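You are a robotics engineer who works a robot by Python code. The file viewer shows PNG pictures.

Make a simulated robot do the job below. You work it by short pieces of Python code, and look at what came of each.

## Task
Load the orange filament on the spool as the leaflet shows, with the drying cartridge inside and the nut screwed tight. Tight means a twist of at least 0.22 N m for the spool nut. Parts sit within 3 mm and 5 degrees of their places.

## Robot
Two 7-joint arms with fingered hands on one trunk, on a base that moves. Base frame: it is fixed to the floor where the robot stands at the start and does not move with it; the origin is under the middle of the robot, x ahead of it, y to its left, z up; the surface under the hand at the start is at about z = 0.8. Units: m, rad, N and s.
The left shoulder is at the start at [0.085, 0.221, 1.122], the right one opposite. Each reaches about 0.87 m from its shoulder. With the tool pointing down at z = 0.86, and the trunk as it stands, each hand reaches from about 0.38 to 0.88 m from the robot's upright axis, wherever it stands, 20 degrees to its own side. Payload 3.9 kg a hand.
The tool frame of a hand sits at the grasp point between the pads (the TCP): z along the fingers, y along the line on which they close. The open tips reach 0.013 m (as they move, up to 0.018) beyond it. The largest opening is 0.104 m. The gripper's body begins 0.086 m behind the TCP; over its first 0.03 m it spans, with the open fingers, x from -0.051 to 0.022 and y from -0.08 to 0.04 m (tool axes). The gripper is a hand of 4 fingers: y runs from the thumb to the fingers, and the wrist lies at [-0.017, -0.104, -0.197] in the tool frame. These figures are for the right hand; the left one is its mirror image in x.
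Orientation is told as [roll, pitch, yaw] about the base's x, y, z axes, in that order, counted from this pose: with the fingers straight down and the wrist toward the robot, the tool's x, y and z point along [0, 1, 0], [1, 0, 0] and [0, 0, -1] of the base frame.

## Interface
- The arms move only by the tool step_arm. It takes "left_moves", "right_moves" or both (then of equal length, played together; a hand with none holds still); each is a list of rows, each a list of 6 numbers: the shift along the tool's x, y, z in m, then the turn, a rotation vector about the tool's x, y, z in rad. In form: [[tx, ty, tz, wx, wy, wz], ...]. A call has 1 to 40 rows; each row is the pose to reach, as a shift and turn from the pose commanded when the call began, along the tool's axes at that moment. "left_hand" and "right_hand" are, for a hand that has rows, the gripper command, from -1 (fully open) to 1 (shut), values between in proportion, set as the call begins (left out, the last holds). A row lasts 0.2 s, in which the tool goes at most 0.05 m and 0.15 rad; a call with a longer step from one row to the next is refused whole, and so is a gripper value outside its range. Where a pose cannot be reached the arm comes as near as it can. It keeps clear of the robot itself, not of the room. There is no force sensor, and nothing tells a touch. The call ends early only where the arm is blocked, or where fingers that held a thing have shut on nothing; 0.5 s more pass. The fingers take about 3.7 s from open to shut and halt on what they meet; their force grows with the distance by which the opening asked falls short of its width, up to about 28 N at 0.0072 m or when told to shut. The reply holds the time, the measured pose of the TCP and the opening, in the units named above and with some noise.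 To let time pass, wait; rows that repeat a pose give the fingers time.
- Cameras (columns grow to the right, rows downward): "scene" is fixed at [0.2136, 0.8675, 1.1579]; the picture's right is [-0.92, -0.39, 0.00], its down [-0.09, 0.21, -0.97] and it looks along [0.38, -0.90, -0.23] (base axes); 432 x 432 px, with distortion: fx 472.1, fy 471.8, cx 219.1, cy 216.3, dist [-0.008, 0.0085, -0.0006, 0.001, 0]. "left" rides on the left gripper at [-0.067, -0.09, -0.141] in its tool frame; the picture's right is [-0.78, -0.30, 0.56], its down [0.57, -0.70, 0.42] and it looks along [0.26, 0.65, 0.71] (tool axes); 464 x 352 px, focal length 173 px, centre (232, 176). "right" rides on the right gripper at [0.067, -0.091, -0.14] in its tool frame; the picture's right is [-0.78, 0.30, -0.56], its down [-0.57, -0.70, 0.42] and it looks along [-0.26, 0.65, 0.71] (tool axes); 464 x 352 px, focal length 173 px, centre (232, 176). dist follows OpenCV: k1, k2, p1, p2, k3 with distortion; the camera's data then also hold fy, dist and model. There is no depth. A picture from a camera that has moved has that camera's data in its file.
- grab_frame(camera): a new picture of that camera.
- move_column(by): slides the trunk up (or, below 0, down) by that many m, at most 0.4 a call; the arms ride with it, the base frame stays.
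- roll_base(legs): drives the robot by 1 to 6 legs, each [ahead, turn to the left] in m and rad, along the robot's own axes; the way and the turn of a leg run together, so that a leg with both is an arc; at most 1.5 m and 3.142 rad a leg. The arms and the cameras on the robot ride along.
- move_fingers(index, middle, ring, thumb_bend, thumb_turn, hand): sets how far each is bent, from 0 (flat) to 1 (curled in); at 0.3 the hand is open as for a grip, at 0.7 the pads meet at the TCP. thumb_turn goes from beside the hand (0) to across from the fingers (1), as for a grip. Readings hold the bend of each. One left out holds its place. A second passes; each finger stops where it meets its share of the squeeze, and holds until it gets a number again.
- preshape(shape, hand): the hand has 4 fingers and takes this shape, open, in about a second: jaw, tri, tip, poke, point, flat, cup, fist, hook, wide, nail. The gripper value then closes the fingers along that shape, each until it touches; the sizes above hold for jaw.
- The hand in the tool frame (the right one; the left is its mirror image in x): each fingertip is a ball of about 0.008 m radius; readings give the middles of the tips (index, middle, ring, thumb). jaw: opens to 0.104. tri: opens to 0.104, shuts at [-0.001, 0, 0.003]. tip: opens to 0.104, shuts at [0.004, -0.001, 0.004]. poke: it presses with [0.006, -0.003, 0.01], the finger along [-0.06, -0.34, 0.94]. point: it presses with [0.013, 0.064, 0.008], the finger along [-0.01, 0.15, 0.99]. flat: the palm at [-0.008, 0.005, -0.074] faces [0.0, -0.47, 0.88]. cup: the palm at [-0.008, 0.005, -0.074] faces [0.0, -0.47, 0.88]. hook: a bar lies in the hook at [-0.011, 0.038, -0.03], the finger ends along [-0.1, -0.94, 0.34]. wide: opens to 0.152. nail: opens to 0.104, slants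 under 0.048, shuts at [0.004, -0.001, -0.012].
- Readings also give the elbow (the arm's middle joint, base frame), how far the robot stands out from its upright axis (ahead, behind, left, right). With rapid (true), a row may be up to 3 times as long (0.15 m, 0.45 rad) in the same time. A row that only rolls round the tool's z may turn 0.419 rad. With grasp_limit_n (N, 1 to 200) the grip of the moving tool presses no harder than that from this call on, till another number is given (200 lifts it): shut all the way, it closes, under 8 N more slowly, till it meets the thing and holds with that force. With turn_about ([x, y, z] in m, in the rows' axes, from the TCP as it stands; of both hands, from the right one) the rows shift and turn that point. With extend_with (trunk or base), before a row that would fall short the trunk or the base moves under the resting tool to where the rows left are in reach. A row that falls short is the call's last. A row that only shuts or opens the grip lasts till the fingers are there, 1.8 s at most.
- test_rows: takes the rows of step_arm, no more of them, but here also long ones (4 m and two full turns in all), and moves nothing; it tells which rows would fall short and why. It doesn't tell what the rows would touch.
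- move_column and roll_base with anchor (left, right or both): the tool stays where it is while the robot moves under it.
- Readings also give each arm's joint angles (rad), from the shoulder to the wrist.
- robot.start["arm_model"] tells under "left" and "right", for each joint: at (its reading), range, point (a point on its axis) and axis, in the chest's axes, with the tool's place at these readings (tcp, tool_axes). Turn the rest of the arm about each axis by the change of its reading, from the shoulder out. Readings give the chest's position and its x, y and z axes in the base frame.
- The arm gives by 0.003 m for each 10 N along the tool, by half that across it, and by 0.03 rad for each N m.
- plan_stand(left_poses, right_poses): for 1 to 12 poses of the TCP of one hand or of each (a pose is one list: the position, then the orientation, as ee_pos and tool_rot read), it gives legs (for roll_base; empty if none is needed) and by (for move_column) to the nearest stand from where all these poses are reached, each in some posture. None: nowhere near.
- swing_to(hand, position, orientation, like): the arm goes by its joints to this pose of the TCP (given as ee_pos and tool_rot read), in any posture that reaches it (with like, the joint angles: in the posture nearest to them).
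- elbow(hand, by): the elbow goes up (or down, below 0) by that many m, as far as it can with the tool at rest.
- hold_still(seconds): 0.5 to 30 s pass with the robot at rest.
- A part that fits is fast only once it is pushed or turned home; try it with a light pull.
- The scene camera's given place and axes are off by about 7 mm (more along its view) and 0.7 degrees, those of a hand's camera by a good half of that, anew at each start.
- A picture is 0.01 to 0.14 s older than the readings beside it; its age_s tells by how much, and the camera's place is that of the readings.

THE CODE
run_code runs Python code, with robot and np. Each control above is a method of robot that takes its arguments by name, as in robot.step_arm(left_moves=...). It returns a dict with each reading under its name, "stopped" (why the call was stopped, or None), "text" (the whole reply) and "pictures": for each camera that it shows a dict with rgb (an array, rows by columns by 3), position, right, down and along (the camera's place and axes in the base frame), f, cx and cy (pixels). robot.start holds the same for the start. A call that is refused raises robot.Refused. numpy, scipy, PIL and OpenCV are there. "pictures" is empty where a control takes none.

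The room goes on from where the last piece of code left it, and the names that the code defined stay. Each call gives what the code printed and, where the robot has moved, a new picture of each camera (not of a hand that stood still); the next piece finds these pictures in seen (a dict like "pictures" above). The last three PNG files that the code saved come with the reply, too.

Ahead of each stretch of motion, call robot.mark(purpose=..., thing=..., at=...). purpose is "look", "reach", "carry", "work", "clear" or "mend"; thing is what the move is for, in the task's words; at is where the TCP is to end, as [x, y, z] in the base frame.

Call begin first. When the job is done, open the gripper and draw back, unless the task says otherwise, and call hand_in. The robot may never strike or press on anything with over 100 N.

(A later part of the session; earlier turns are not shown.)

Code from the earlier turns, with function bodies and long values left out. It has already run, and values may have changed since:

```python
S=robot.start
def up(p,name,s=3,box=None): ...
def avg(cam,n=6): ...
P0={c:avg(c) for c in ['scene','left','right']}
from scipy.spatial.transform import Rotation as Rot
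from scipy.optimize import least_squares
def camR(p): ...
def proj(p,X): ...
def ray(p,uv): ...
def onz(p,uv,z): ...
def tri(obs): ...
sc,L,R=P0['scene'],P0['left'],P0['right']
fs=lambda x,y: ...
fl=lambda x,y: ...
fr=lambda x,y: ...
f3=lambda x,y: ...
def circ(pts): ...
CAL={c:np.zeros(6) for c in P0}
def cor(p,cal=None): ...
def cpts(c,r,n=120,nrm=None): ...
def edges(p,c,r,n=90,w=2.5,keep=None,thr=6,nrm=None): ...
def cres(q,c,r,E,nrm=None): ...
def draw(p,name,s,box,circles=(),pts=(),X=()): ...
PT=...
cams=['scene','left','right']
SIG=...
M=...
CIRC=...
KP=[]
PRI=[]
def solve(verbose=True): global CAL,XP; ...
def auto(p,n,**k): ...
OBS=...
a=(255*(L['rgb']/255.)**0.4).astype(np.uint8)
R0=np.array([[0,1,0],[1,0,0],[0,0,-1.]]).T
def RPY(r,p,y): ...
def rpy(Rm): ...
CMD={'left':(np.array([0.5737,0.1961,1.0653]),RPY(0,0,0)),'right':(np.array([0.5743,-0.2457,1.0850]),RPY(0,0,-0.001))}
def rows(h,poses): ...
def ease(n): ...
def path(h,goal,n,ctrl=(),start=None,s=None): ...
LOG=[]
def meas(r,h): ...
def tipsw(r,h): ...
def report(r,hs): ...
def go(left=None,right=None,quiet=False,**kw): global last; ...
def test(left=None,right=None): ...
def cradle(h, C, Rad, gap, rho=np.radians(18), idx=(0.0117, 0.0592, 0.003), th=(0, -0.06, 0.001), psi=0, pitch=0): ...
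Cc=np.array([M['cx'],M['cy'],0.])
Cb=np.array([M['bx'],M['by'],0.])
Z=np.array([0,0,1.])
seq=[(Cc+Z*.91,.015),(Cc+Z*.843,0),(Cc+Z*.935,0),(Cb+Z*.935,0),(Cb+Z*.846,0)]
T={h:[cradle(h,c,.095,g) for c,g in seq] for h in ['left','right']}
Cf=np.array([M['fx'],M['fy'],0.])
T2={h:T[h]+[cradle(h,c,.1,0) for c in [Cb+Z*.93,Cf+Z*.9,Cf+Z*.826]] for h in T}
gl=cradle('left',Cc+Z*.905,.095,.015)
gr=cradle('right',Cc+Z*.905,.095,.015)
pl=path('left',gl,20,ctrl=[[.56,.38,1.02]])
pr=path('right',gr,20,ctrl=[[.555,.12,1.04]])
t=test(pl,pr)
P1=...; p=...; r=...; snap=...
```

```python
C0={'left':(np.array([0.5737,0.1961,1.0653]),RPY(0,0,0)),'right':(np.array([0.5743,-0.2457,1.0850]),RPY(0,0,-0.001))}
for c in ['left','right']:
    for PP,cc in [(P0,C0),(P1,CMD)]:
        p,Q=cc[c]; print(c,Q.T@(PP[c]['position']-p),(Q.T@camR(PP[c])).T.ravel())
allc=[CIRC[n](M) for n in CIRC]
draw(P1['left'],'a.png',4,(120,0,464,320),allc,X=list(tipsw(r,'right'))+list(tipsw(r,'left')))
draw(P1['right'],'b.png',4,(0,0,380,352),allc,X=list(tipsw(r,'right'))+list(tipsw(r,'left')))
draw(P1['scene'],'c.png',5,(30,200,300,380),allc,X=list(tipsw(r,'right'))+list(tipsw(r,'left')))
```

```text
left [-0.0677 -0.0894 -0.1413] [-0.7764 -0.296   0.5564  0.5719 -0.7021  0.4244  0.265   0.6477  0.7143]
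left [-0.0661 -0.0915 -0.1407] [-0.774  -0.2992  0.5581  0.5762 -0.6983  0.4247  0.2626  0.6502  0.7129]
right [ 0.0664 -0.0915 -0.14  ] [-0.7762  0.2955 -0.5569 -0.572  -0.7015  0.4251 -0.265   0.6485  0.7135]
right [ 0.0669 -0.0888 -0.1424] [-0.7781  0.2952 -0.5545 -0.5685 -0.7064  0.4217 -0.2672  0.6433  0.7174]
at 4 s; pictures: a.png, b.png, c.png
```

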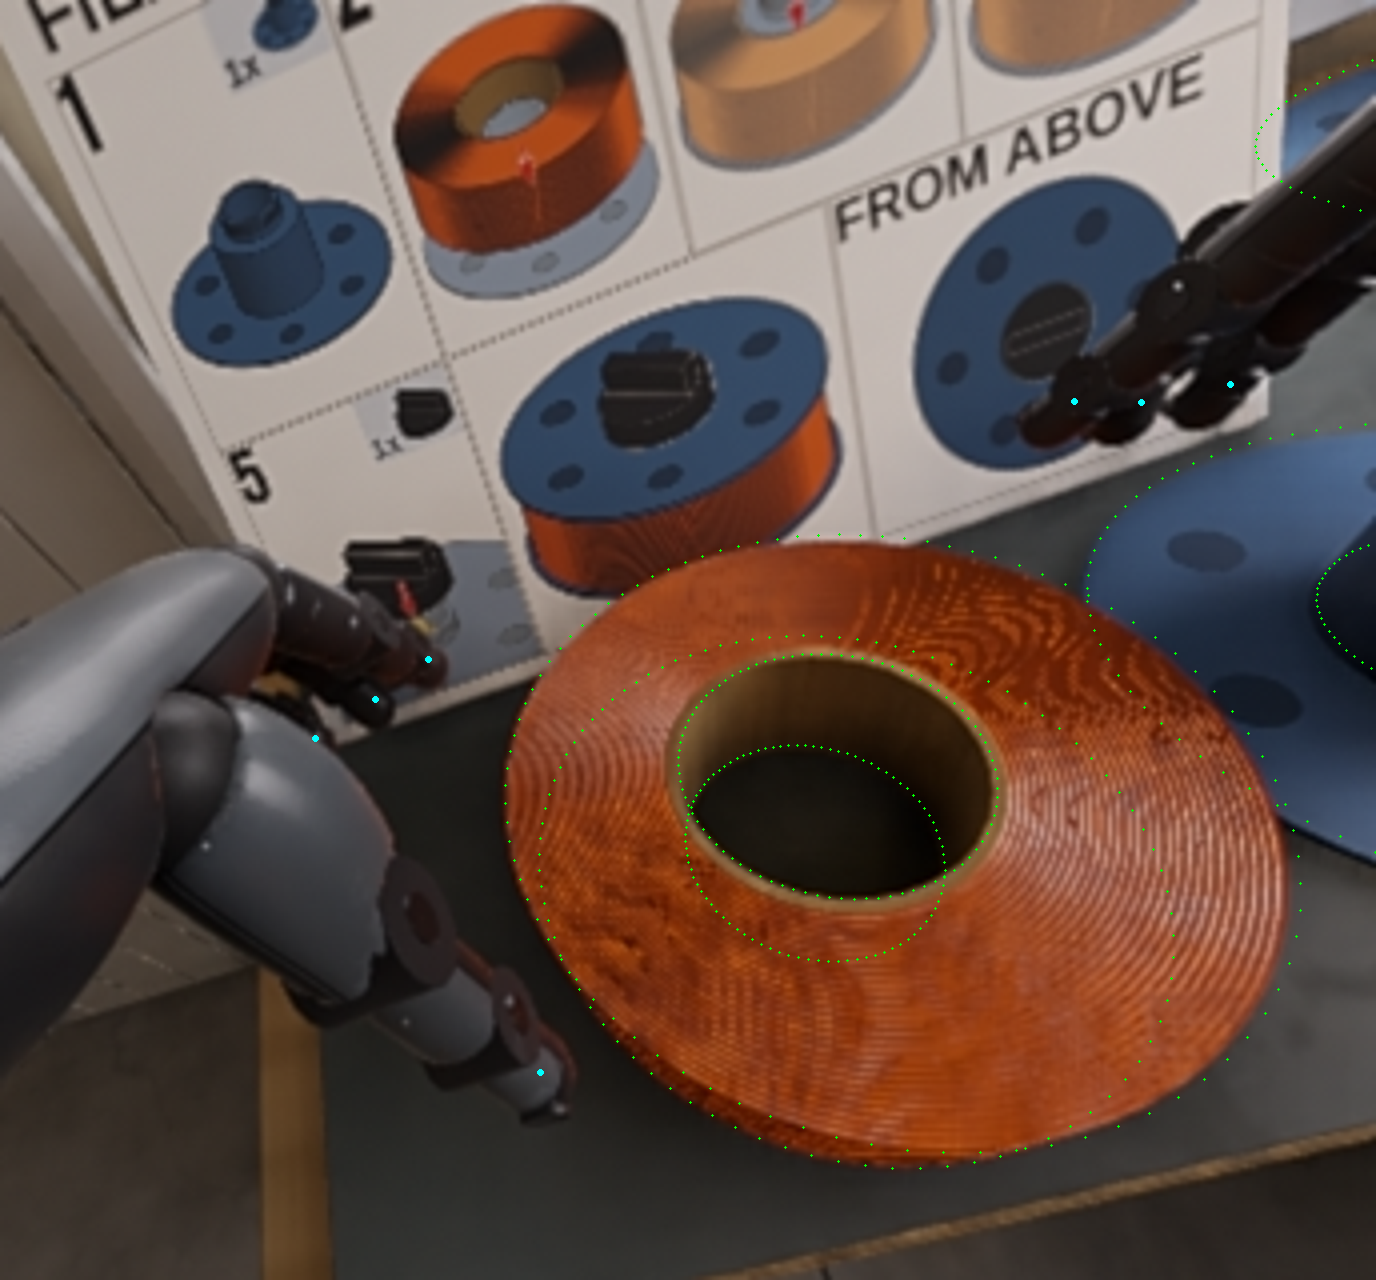

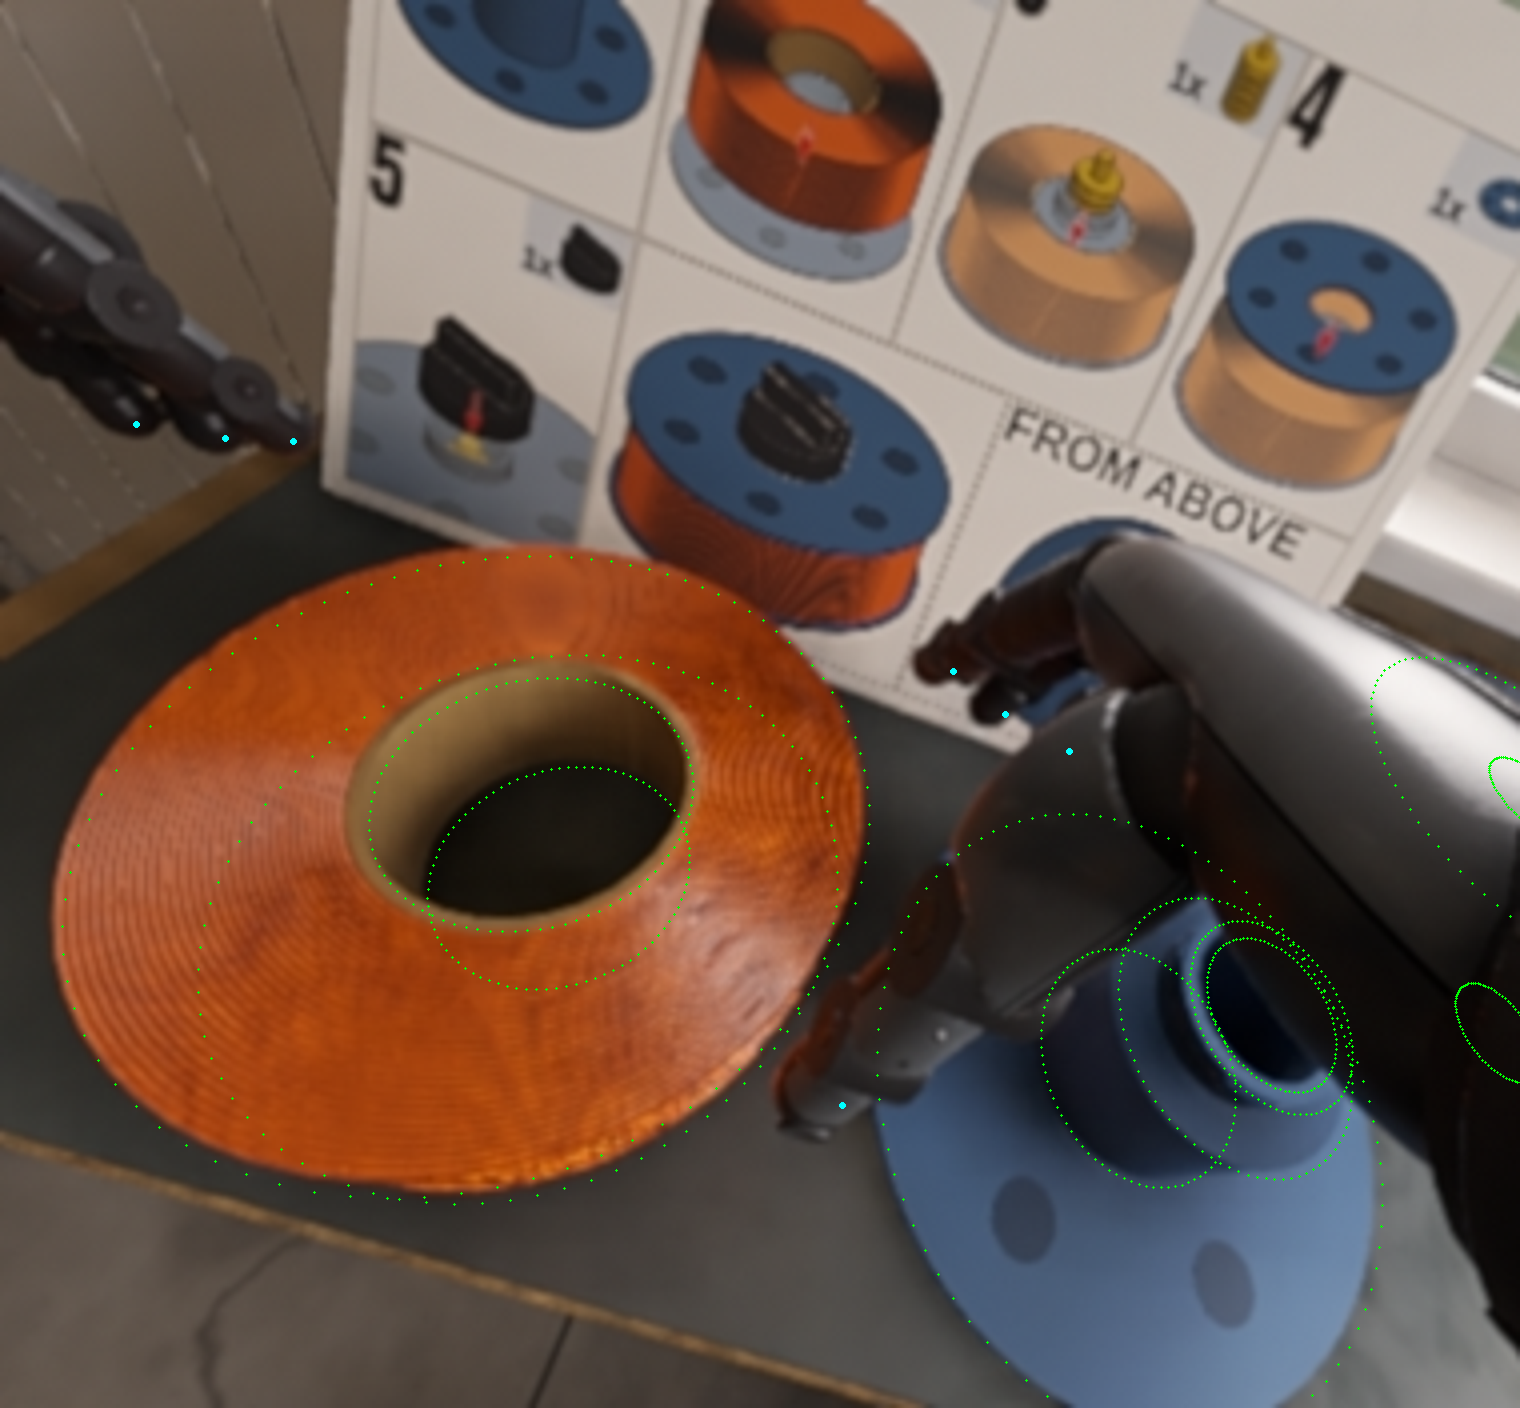

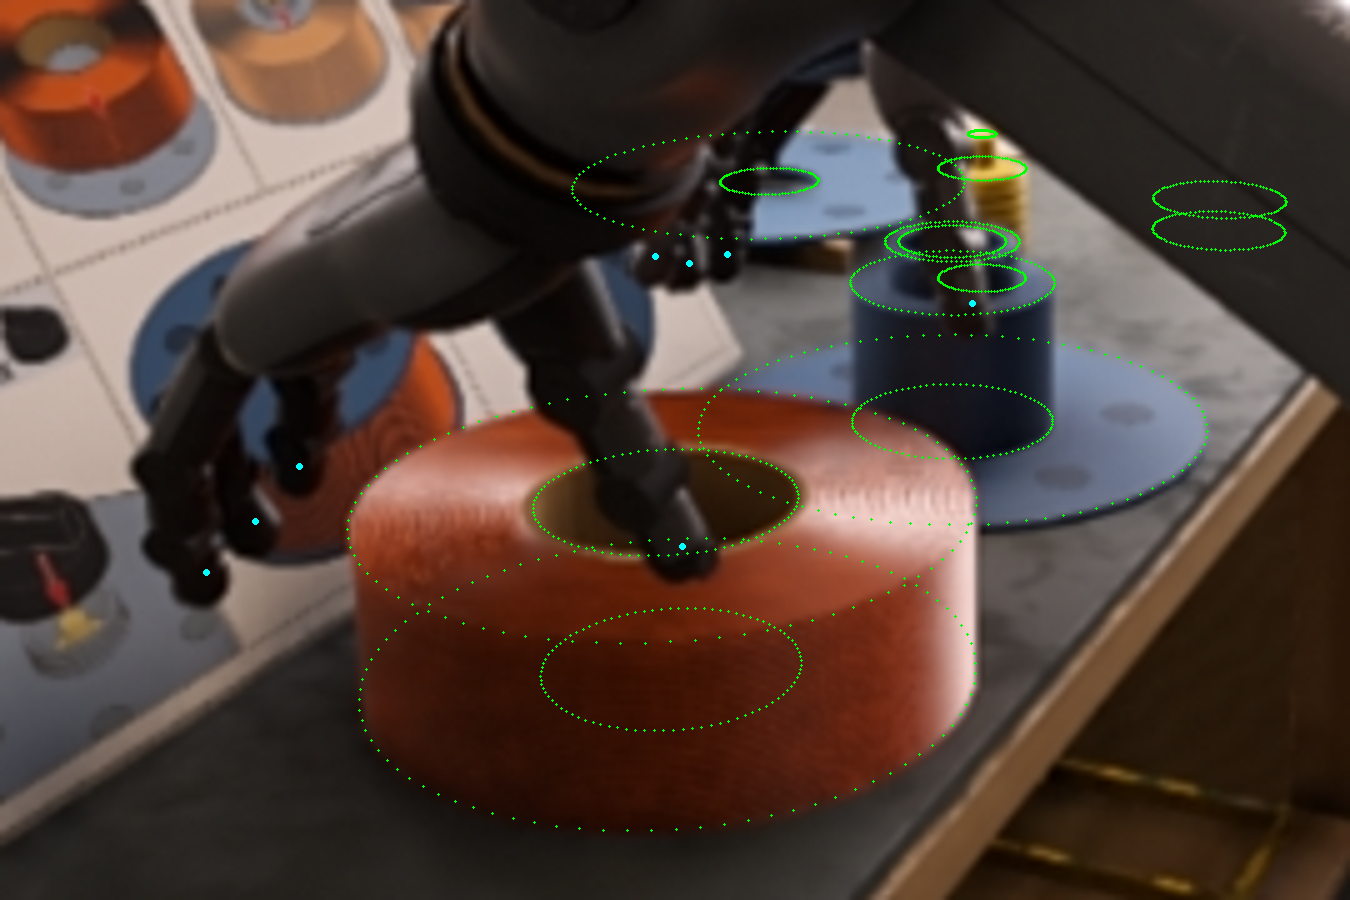

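```python
def cor(p,cal=None,dp=None):
    c=(cal or CAL)[p['cam']]+(p.get('dp',0) if dp is None else dp); q=dict(p); Mx=p.setdefault('_R',camR(p))
    q['position']=p['position']+Mx@c[:3]; M2=Mx@Rot.from_rotvec(c[3:]).as_matrix()
    q['right'],q['down'],q['along']=M2.T; q['_R']=M2; return q
def camR(p):
    if '_R' in p: return p['_R']
    u,_,vt=np.linalg.svd(np.array([p['right'],p['down'],p['along']]).T); return u@vt
SP=np.r_[[.0006]*3,[.002]*3]
class Spy(dict):
    def __getitem__(s,k): s.used.add(k); return dict.__getitem__(s,k)
def solve(verbose=True,its=5,show=None):
    global XP,SD
    pics={}
    for p in [p for o in PT for p,_ in o]+[k[0] for k in KP]+[o[0] for o in OBS]:
        if p['cam']!='scene': pics[id(p)]=p
    keys=list(M); ik={k:18+i for i,k in enumerate(keys)}; n0=18+len(keys); ip={k:n0+6*i for i,k in enumerate(pics)}; n1=n0+6*len(pics)
    X0=np.array([tri([(cor(p),uv) for p,uv in o])[0] for o in PT]); m0=np.array([M[k] for k in keys])
    x=np.r_[np.concatenate([CAL[c] for c in cams]),m0,np.concatenate([p.get('dp',np.zeros(6)) for p in pics.values()]),X0.ravel()]
    ic=lambda p:list(range(6*cams.index(p['cam']),6*cams.index(p['cam'])+6))+(list(range(ip[id(p)],ip[id(p)]+6)) if id(p) in ip else [])
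    def cc(p,x):
        i=ic(p); return cor(p,{p['cam']:x[i[:6]]},x[i[6:]] if len(i)>6 else np.zeros(6))
    mm=lambda x:dict(zip(keys,x[18:n0]))
    def used(f):
        s=Spy(M); s.used=set(); f(s); return [ik[k] for k in s.used]
    B=[]
    for j,o in enumerate(PT):
        for p,uv in o: B.append((ic(p)+[n1+3*j,n1+3*j+1,n1+3*j+2],lambda x,p=p,uv=uv,j=j:(proj(cc(p,x),x[n1+3*j:n1+3*j+3])[0]-uv)/.4,1,'pt%d'%j))
    for p,XX,uv,sg in KP: B.append((ic(p),lambda x,p=p,XX=XX,uv=uv,sg=sg:(proj(cc(p,x),XX)[0]-uv)/sg,1,'kp'))
    for p,n,E in OBS:
        if len(E)==0: continue
        def f(x,p=p,n=n,E=E):
            c=CIRC[n](mm(x)); return cres(cc(p,x),c[0],c[1],E,c[2] if len(c)>2 else None)/.4
        B.append((ic(p)+used(CIRC[n]),f,min(1,np.sqrt(10/len(E))),p['cam']+':'+n))
    for g in PRI: B.append((used(g),lambda x,g=g:np.atleast_1d(g(mm(x))),1,'pri'))
    sg=np.r_[np.concatenate([SIG[c] for c in cams]),[.03]*len(keys),np.tile(SP,len(pics)),[1]*X0.size]; mu=np.r_[np.zeros(18),m0,np.zeros(6*len(pics)),X0.ravel()]
    for it in range(its):
        H=np.diag(1/sg**2); g=(x-mu)/sg**2; bad=[]
        for idx,f,w,nm in B:
            r0=f(x); J=np.zeros((len(r0),len(idx)))
            for a,i in enumerate(idx):
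                x[i]+=1e-6; J[:,a]=(f(x)-r0)/1e-6; x[i]-=1e-6
            W=w*w/(1+(r0/2)**2) if nm!='pri' and it>1 else w*w/np.sqrt(1+(r0/2)**2)
            H[np.ix_(idx,idx)]+=J.T@(J*W[:,None]); g[idx]+=J.T@(W*r0)
            if np.median(abs(r0))>2: bad.append((nm,round(float(np.median(abs(r0))),1)))
        x-=np.linalg.solve(H,g)
    for i,c in enumerate(cams): CAL[c]=x[6*i:6*i+6].copy()
    for k,p in pics.items(): p['dp']=x[ip[k]:ip[k]+6].copy()
    M.update(mm(x)); XP=x[n1:].reshape(-1,3); sd=np.sqrt(np.diag(np.linalg.inv(H)))
    if verbose:
        print('bad',bad); [print(c,CAL[c],sd[6*i:6*i+6]) for i,c in enumerate(cams)]
        for p in list(pics.values())[-4:]: print(' dp',p['cam'],p['dp'])
        print(' '.join(f'{k}={M[k]:.4f}({1000*sd[ik[k]]:.1f})' for k in (show or keys)))
def rmask(p):
    return None
L1,R1,S1=P1['left'],P1['right'],P1['scene']; r1=r
a4=lambda x,y:np.array([120+x/4,y/4]); b4=lambda x,y:np.array([x/4,y/4]); c5=lambda x,y:np.array([30+x/5,200+y/5])
tl,tr=tipsw(r1,'left'),tipsw(r1,'right')
KP=[(L1,tl[0],a4(425,665),1.2),(L1,tl[1],a4(373,705),1.2),(L1,tl[3],a4(537,1078),2),(L1,tr[0],a4(1044,424),1.2),(L1,tr[1],a4(1115,421),1.2),(L1,tr[2],a4(1197,402),1.2),
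(R1,tr[0],b4(936,663),1.2),(R1,tr[1],b4(992,703),1.2),(R1,tr[3],b4(815,1088),2),(R1,tl[0],b4(285,432),1.2),(R1,tl[1],b4(215,430),1.2),(R1,tl[2],b4(130,414),1.2),
(S1,tl[2],c5(200,577),1.2),(S1,tl[1],c5(250,528),1.2),(S1,tl[3],c5(681,550),1.2),(S1,tr[1],c5(680,270),1.2),(S1,tr[2],c5(722,261),1.2)]
PT+=[[(L1,a4(1268,415))]+PT[0]]; PT.pop(0)
PT+=[[(L1,a4(760,343)),(R1,b4(900,461)),(sc,np.array([897/9,235+183/9])),(L,fl(277,195))],
[(L1,a4(557,413)),(R1,b4(681,432)),(sc,np.array([596/9,235+295/9]))],
[(L1,a4(665,475)),(R1,b4(869,517)),(sc,np.array([827/9,235+423/9]))]]
for o in PT[-3:]: print(tri([(cor(p),u) for p,u in o]))
```

```text
(array([0.7162, 0.2216, 0.8986]), [array([-0.3, -1.1]), array([0.2, 2.1]), array([-0.3, -0.4]), array([-0.5,  0.2])])
(array([0.7099, 0.3069, 0.8987]), [array([0.1, 4.7]), array([ 2.2, -8.6]), array([3.5, 2.9])])
(array([0.7296, 0.2416, 0.8501]), [array([ 8.1, -7. ]), array([-7. ,  2.1]), array([-4.2,  1.6])])
at 4 s; pictures: none, as the robot has not moved
```

```python
PT=PT[:-2]; s9=lambda x,y:np.array([x/9,235+y/9])
PT+=[[(L1,a4(557,413)),(R1,b4(708,370)),(sc,s9(596,295))],[(L1,a4(665,475)),(R1,b4(764,503)),(sc,s9(827,423))],[(L1,a4(762,412)),(R1,b4(869,517)),(sc,s9(945,300)),(L,fl(308,245))]]
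PT[4].append((R1,b4(1024,1219))); PT[5].append((R1,b4(1224,1284)))
for o in PT[4:6]+PT[-3:]: print(tri([(cor(p),u) for p,u in o]))
M['rco']=.0435; CIRC['coilo']=lambda m:([m['cx'],m['cy'],m['zc']],m['rco'])
OBS=[o for o in OBS if not(o[0] is sc and o[1]=='fl')]
OBS+=[(L1,'coili',np.array([a4(*q) for q in [(679,770),(820,660),(930,690),(992,795),(850,900),(750,873)]])),
(R1,'coili',np.array([b4(*q) for q in [(640,692),(688,770),(640,865),(500,917),(440,905)]])),
(L1,'coilo',np.array([a4(*q) for q in [(667,765),(820,651),(1005,795),(850,912)]])),
(R1,'coilo',np.array([b4(*q) for q in [(344,815),(545,658),(700,770),(495,930)]]))]
n_fix=len(OBS)
solve(False)
for k in range(2):
    del OBS[n_fix:]
    auto(L1,'coil',keep=lambda u,P:u[1]<215 or u[0]>400); auto(L1,'coilb',w=1.5,keep=lambda u,P:275<u[0]<330 and u[1]>240)
    auto(R1,'coil',keep=lambda u,P:u[1]<170 or u[0]<90); auto(R1,'base',keep=lambda u,P:u[1]>285); auto(L1,'base',keep=lambda u,P:u[0]>400 and (u[1]<130 or u[0]>445))
    auto(R1,'necki',w=2,keep=lambda u,P:u[0]<325 and u[1]>242 and u[0]-u[1]<60)
    solve(k==1)
allc=[CIRC[n](M) for n in CIRC]
ob=lambda q:[E for p,n,E in OBS if p is q]
draw(L1,'a.png',4,(120,80,464,320),allc,ob(L1),X=list(tr)+list(tl))
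draw(R1,'b.png',4,(0,80,380,352),allc,ob(R1),X=list(tr)+list(tl))
```

```text
(array([0.4919, 0.1016, 0.8117]), [array([-0.4,  0.3]), array([-1.1, -0.1]), array([1.4, 1.7])])
(array([0.49  , 0.032 , 0.8116]), [array([-0.4,  0.4]), array([-1.1, -0.1]), array([1.5, 1.6])])
(array([0.7194, 0.3042, 0.9028]), [array([-0.6, -1.1]), array([-0.3,  2.3]), array([-0.3, -0.8])])
(array([0.6982, 0.27  , 0.8692]), [array([-0.5, -0.6]), array([-0.2,  1.6]), array([-0.4, -0.7])])
(array([0.7035, 0.2259, 0.8772]), [array([-0.2, -1.2]), array([0.5, 2. ]), array([-0.5, -0.2]), array([-0.6,  0.4])])
bad []
scene [-0.0008 -0.0008 -0.0051 -0.003   0.0073  0.0071] [0.0017 0.0016 0.0019 0.0017 0.0021 0.0023]
left [ 0.0024 -0.0017 -0.0086 -0.0102 -0.005   0.0071] [0.0008 0.0008 0.0008 0.0022 0.0022 0.0021]
right [ 0.0039  0.0007 -0.0027 -0.0053  0.0012  0.0038] [0.0009 0.0008 0.0008 0.0024 0.0023 0.002 ]
 dp left [ 0.0003 -0.      0.0002 -0.0004 -0.0013  0.0015]
 dp right [ 0.     -0.0002 -0.0002  0.0004 -0.0004  0.0015]
 dp right [ 0.0001  0.0003  0.0001 -0.001   0.0005 -0.001 ]
 dp left [-0.0002 -0.0001 -0.0004 -0.0007  0.0007 -0.0007]
bx=0.5490(0.7) by=0.0606(0.7) zb=0.8132(0.8) rb=0.1001(0.3) zs=0.8710(0.9) rs=0.0397(0.3) zn=0.8876(0.7) rn=0.0262(0.3) rni=0.0209(0.1) cx=0.5540(0.5) cy=0.2796(0.4) zc=0.8669(0.6) rc=0.0954(0.3) rci=0.0405(0.2) zt=0.8102(0.7) fx=0.7481(1.3) fy=-0.1743(1.2) zf=0.8294(1.1) rf=0.1004(0.4) rfi=0.0251(0.2) kx=0.6085(0.9) ky=-0.1196(1.0) zk=0.8813(1.0) rk=0.0066(0.3) zkb=0.8647(1.1) rkb=0.0206(0.2) nx=0.5267(1.1) ny=-0.2369(1.3) znut=0.8267(1.3) rnut=0.0332(0.3) rco=0.0438(0.2)
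at 4 s; pictures: a.png, b.png
```

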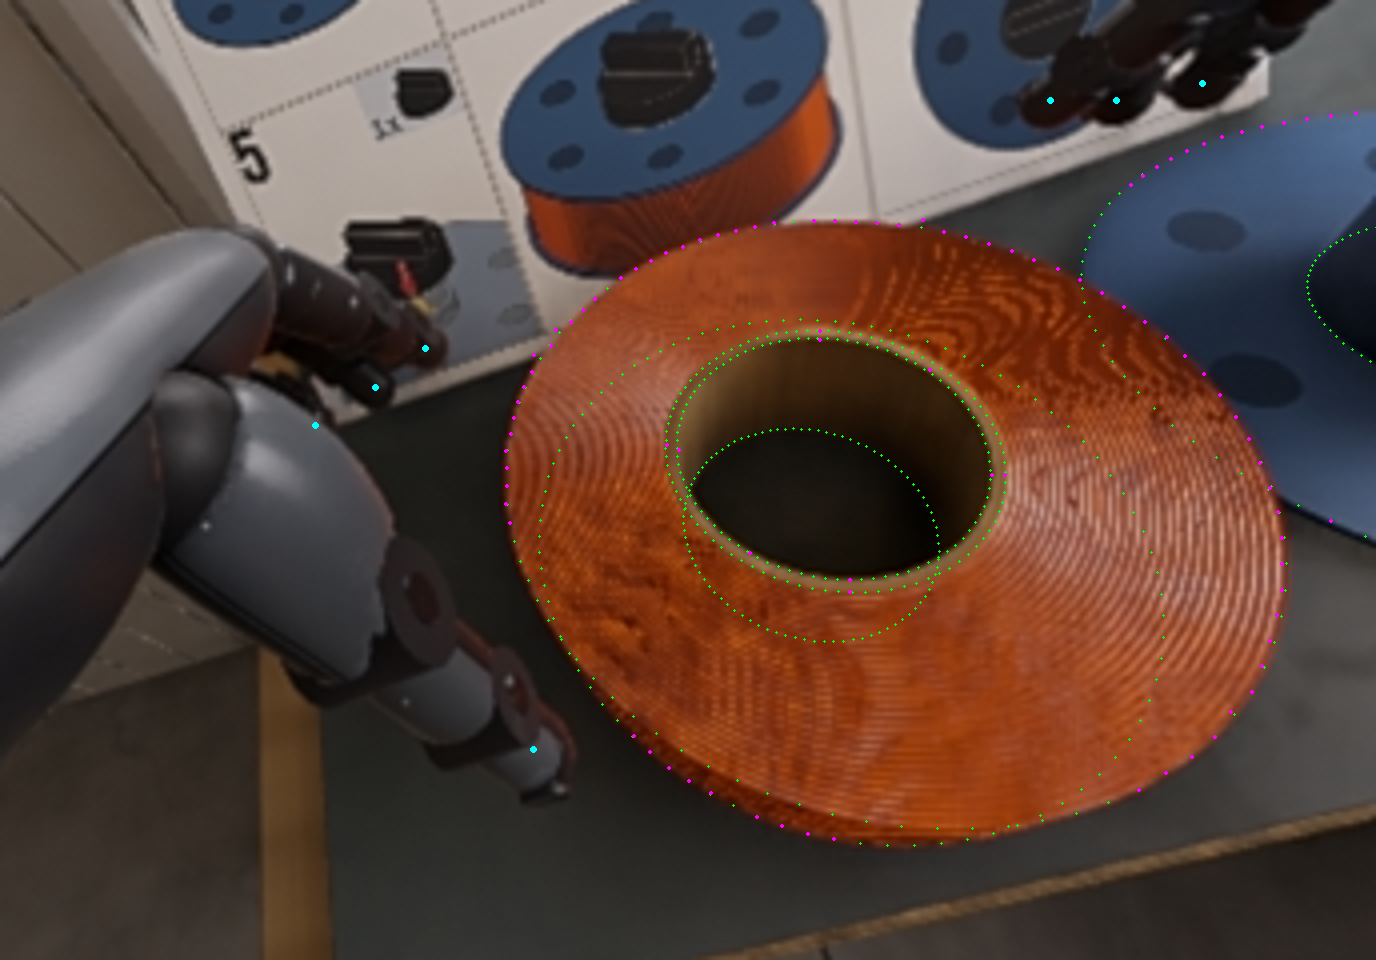

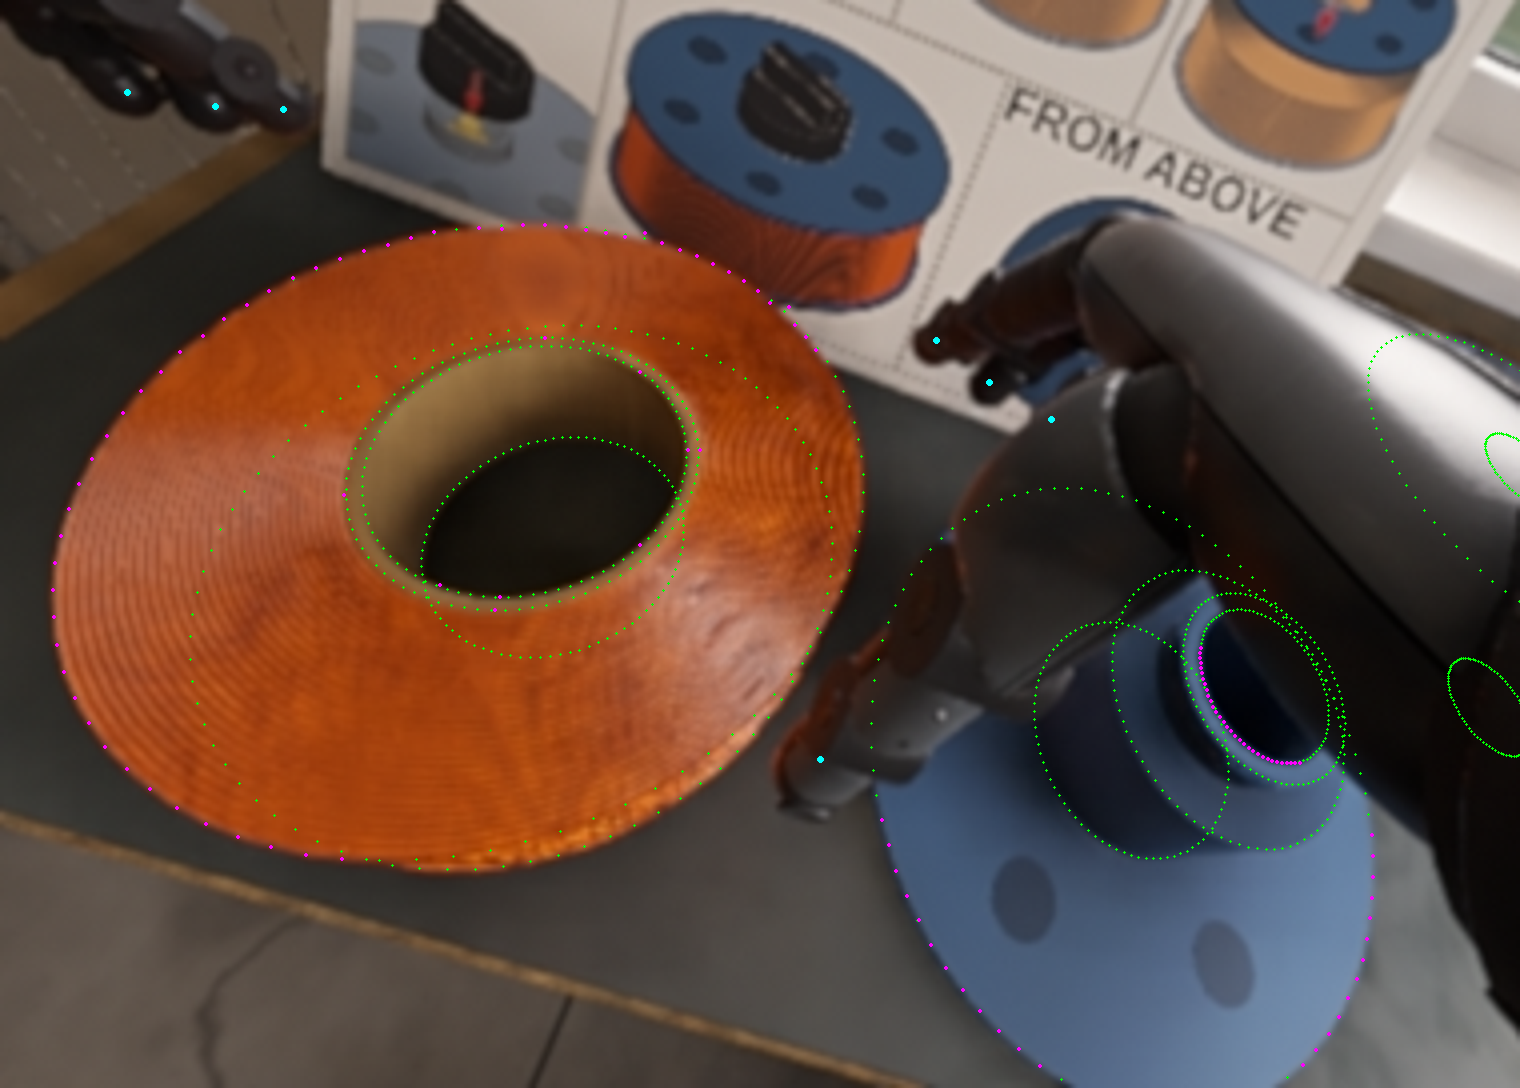

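```python
Cc=np.array([M['cx'],M['cy'],0.]); Cb=np.array([M['bx'],M['by'],0.]); HS=['left','right']
zg=.846
pp={}
for h in HS:
    g=cradle(h,Cc+Z*zg,.095,-.002); c=cradle(h,Cc+Z*zg,.095,.014)[0]
    pp[h]=path(h,g,12,ctrl=[c,c,cradle(h,Cc+Z*zg,.095,.006)[0]])
robot.mark(purpose='reach',thing='orange filament',at=[float(x) for x in g[0]])
r=go(**pp)
def tipcirc(r):
    T=np.array([tipsw(r,h)[i] for h in HS for i in (0,3)]); print('tip circle',circ(T),T[:,2])
tipcirc(r)
```

```text
t 7.1 stopped None chest [-0.0007, 0.0015, 1.1157]
left pos [0.5528 0.3675 0.8462] err mm [-1.  -0.1  0.1] rot err [0.0021 0.0002 0.0028] w 0.104 bend [0.3, 0.3, 0.3, 0.3, 0.98]
   tips [[-0.0115, 0.0594, 0.0032], [0.0108, 0.06, 0.0036], [0.0349, 0.0593, -0.0002], [0.0002, -0.0599, 0.0016]] q [0.016, 0.878, 0.077, 1.991, 0.942, -1.197, 0.499] elbow [0.1011, 0.4467, 0.9323]
right pos [0.5538 0.1899 0.8461] err mm [-0.  -1.7  0. ] rot err [ 0.0012  0.0039 -0.0038] w 0.1039 bend [0.3, 0.3, 0.3, 0.3, 0.98]
   tips [[0.0115, 0.059, 0.0023], [-0.0114, 0.0597, 0.004], [-0.0354, 0.0595, -0.0002], [-0.0006, -0.0602, 0.0005]] q [1.161, 0.264, -1.312, 1.607, 0.485, -1.333, 1.838] elbow [0.3584, -0.2144, 1.0126]
tip circle (array([0.5537, 0.2785]), np.float64(0.10230683618614421), array([-0.0001,  0.0001,  0.0001, -0.0001])) [0.8467 0.8446 0.8472 0.8457]
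at 7 s; pictures: scene, right, left
```

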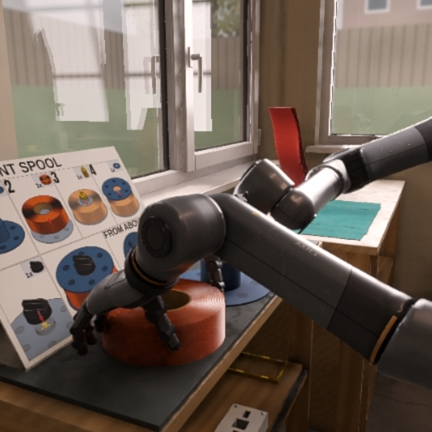

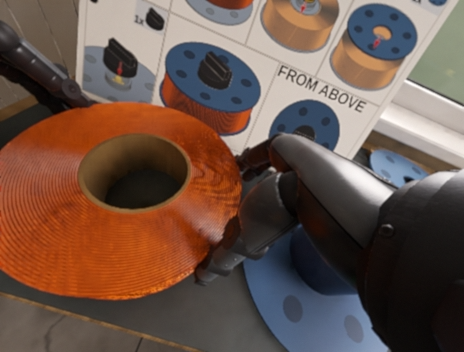

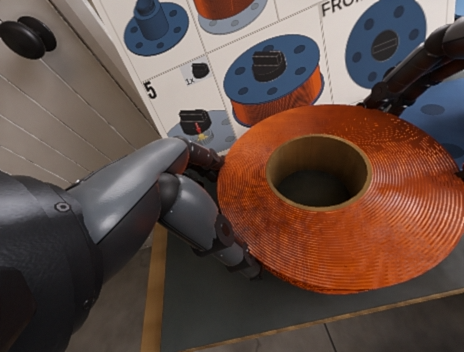

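```python
P2=snap()
pp={h:path(h,cradle(h,Cc+Z*zg,.095,-.005),3) for h in HS}
r=go(**pp); tipcirc(r)
P3=snap()
CT={'left':(np.array([-0.0672,-0.0902,-0.1410]),None),'right':(np.array([0.0668,-0.0905,-0.1408]),None)}
for h in HS:
    for PP in (P1,P2,P3): print(h,PP[h]['position'],Rot.from_matrix(camR(PP[h])@camR(P1[h]).T).as_rotvec())
a=np.vstack([np.hstack([PP['left']['rgb'][130:300,150:290] for PP in (P1,P2,P3)]),np.hstack([PP['right']['rgb'][130:300,174:314] for PP in (P1,P2,P3)])])
up((255*(a/255.)**.6).astype(np.uint8),'a.png',4)
```

```text
t 8.2 stopped None chest [-0.0006, 0.0013, 1.1157]
left pos [0.5546 0.3655 0.8469] err mm [0.8 0.9 0.8] rot err [0.0019 0.0022 0.0038] w 0.1012 bend [0.31, 0.3, 0.3, 0.29, 0.98]
   tips [[-0.0123, 0.059, 0.0017], [0.0108, 0.06, 0.0036], [0.0349, 0.0593, -0.0002], [0.0002, -0.0607, 0.0015]] q [0.017, 0.876, 0.073, 1.993, 0.939, -1.199, 0.504] elbow [0.1018, 0.4456, 0.9343]
right pos [0.5547 0.1934 0.8461] err mm [ 0.9 -1.2  0. ] rot err [ 0.0004  0.005  -0.0078] w 0.0973 bend [0.3, 0.3, 0.3, 0.35, 0.98]
   tips [[0.0115, 0.059, 0.0023], [-0.0114, 0.0597, 0.004], [-0.0354, 0.0595, -0.0002], [-0.0012, -0.0601, 0.0008]] q [1.164, 0.255, -1.311, 1.599, 0.485, -1.34, 1.841] elbow [0.3583, -0.2112, 1.0109]
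tip circle (array([0.5547, 0.2791]), np.float64(0.10016810282743815), array([-0.0001,  0.0001,  0.0001, -0.0001])) [0.8489 0.8455 0.8472 0.8453]
left [0.4655 0.3587 1.0593] [0. 0. 0.]
left [0.467  0.3393 1.0009] [-0.0001  0.0018  0.0058]
left [0.4667 0.3368 1.0016] [-0.0009  0.0036  0.0059]
right [0.4682 0.2052 1.0612] [0. 0. 0.]
right [0.4659 0.2213 1.0007] [-0.0005 -0.0018 -0.0008]
right [0.4675 0.2231 1.001 ] [-0.0026  0.0001 -0.0071]
at 8 s; pictures: scene, right, left, a.png
```

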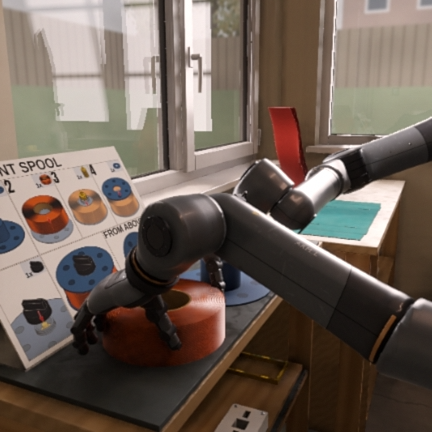

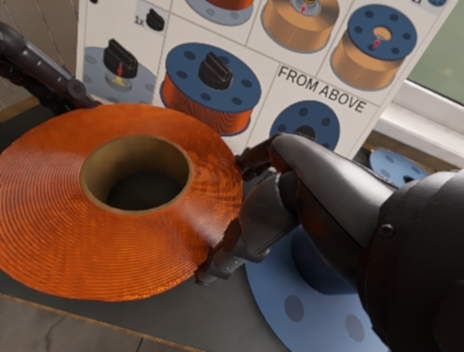

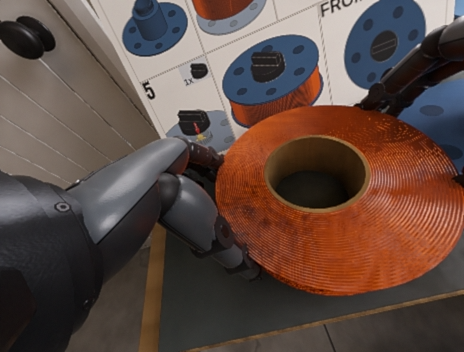

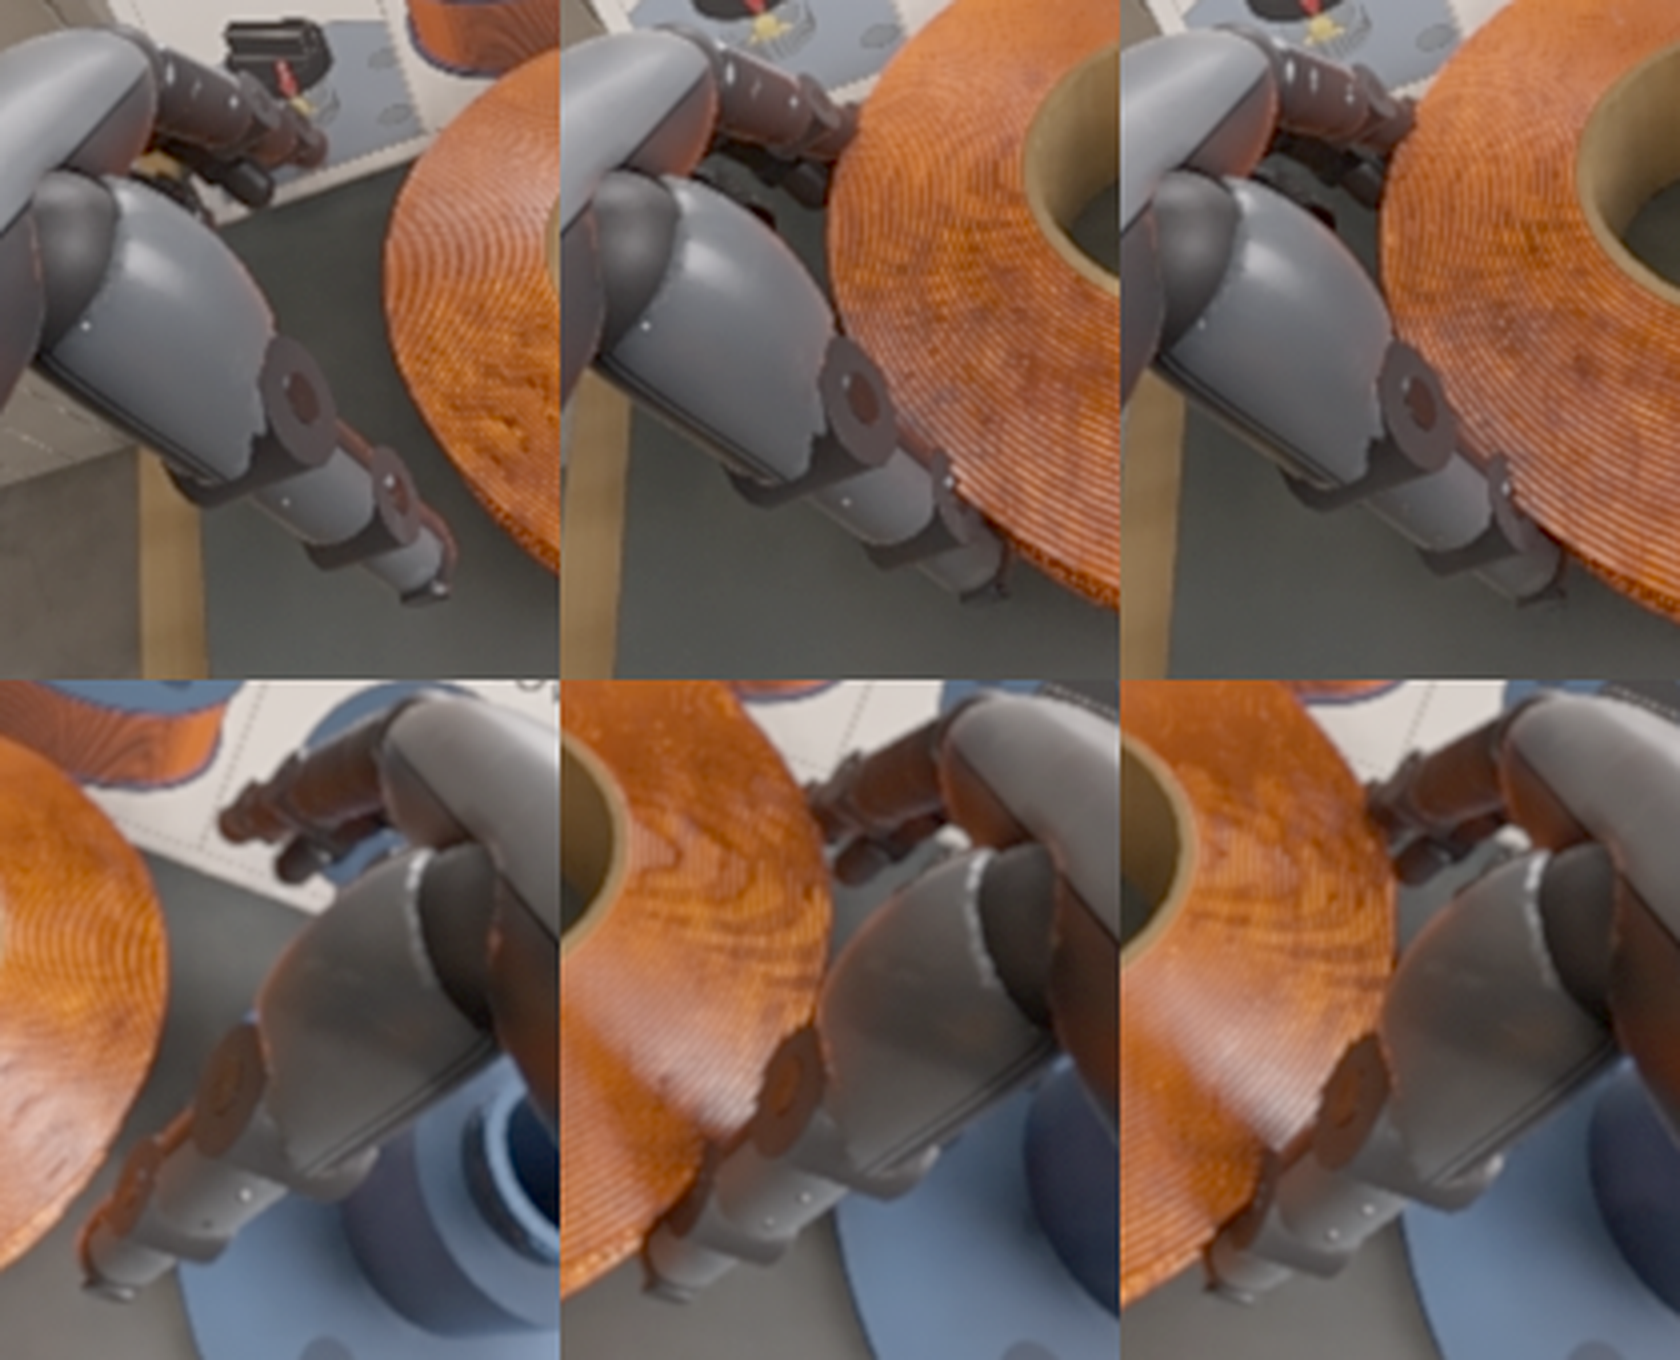

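```python
G=-.007
pp={}
for h in HS:
    a=path(h,cradle(h,Cc+Z*zg,.095,G),2); pp[h]=a+path(h,cradle(h,Cc+Z*(zg+.015),.095,G),4,start=a[-1])
robot.mark(purpose='carry',thing='orange filament',at=[float(x) for x in cradle('right',Cb+Z*(zg+.003),.095,G)[0]])
r=go(**pp); tipcirc(r)
P4=snap()
def fitring(PP,c0,items,nrm0=(0,0),tilt=True,its=3,w=(5,2.5,1.5)):
    # items: (cam, dz, radius, keep); fits centre (and tilt) of a rigid stack of circles
    x=np.r_[c0,nrm0]
    cen=lambda x,dz:x[:3]+Rot.from_rotvec([x[3],x[4],0]).apply([0,0,dz])
    for it in range(its):
        Es=[edges(PP[c],cen(x,dz),rr,w=w[min(it,len(w)-1)],keep=k,nrm=x[3:]) for c,dz,rr,k in items]; qs={c:cor(PP[c]) for c in PP}
        f=lambda x:np.concatenate([cres(qs[c],cen(x,dz),rr,E,x[3:]) for (c,dz,rr,k),E in zip(items,Es) if len(E)]+[(x[3:]-nrm0)*(1 if tilt else 1e4)])
        s=least_squares(f,x,loss='cauchy',f_scale=1.5 if it==0 else .5,x_scale=[.001]*3+[.01]*2); x=s.x
    print('fit',x,'med res',np.median(abs(s.fun)),[len(E) for E in Es])
    return x,[(cen(x,dz),rr,x[3:]) for c,dz,rr,k in items],{c:[E for it_,E in zip(items,Es) if it_[0]==c] for c in PP}
coil_items=[('left',0,M['rc'],lambda u,P:u[1]<215 or u[0]>380),('right',0,M['rc'],lambda u,P:u[1]<200 or u[0]<90),('left',0,M['rco'],lambda u,P:u[1]<165 and u[0]<300),('right',0,M['rco'],lambda u,P:u[1]<180 and u[0]<130),('left',0,M['rci'],lambda u,P:u[1]>185),('right',0,M['rci'],lambda u,P:u[1]>190 and u[0]>105)]
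x,cs,Es=fitring(P4,Cc+Z*(M['zc']+.014),coil_items)
draw(P4['left'],'a.png',3,(170,80,464,320),cs,Es['left']);draw(P4['right'],'b.png',3,(0,80,294,320),cs,Es['right']);draw(P4['scene'],'c.png',4,(30,200,300,380),cs+[(x[:3]-Z*.0565,.095,x[3:])])
```

```text
t 10.0 stopped None chest [0.0006, 0.0006, 1.1153]
left pos [0.5539 0.3658 0.8593] err mm [ 0.1  3.2 -1.8] rot err [0.0046 0.0055 0.0098] w 0.0938 bend [0.33, 0.3, 0.3, 0.36, 0.97]
   tips [[-0.0118, 0.0568, 0.0028], [0.0108, 0.06, 0.0036], [0.0349, 0.0593, -0.0002], [0.0, -0.0605, 0.0009]] q [0.028, 0.892, 0.086, 2.012, 0.946, -1.23, 0.527] elbow [0.1081, 0.448, 0.9356]
right pos [0.5542 0.1947 0.857 ] err mm [ 0.4 -1.9 -4.1] rot err [-0.0073 -0.0013  0.0052] w 0.0917 bend [0.3, 0.3, 0.3, 0.39, 0.99]
   tips [[0.0115, 0.0596, 0.002], [-0.0114, 0.0597, 0.004], [-0.0354, 0.0595, -0.0002], [-0.0014, -0.0593, 0.0012]] q [1.176, 0.258, -1.293, 1.613, 0.497, -1.358, 1.82] elbow [0.3581, -0.2102, 1.0174]
tip circle (array([0.5536, 0.2794]), np.float64(0.09942302295457717), array([-0.0002,  0.0002,  0.0002, -0.0002])) [0.8599 0.8587 0.8587 0.8553]
fit [ 0.5511  0.2797  0.8751  0.0124 -0.1054] med res 0.24298340627891143 [24, 24, 3, 3, 35, 0]
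at 10 s; pictures: scene, right, left, a.png, b.png, c.png
```

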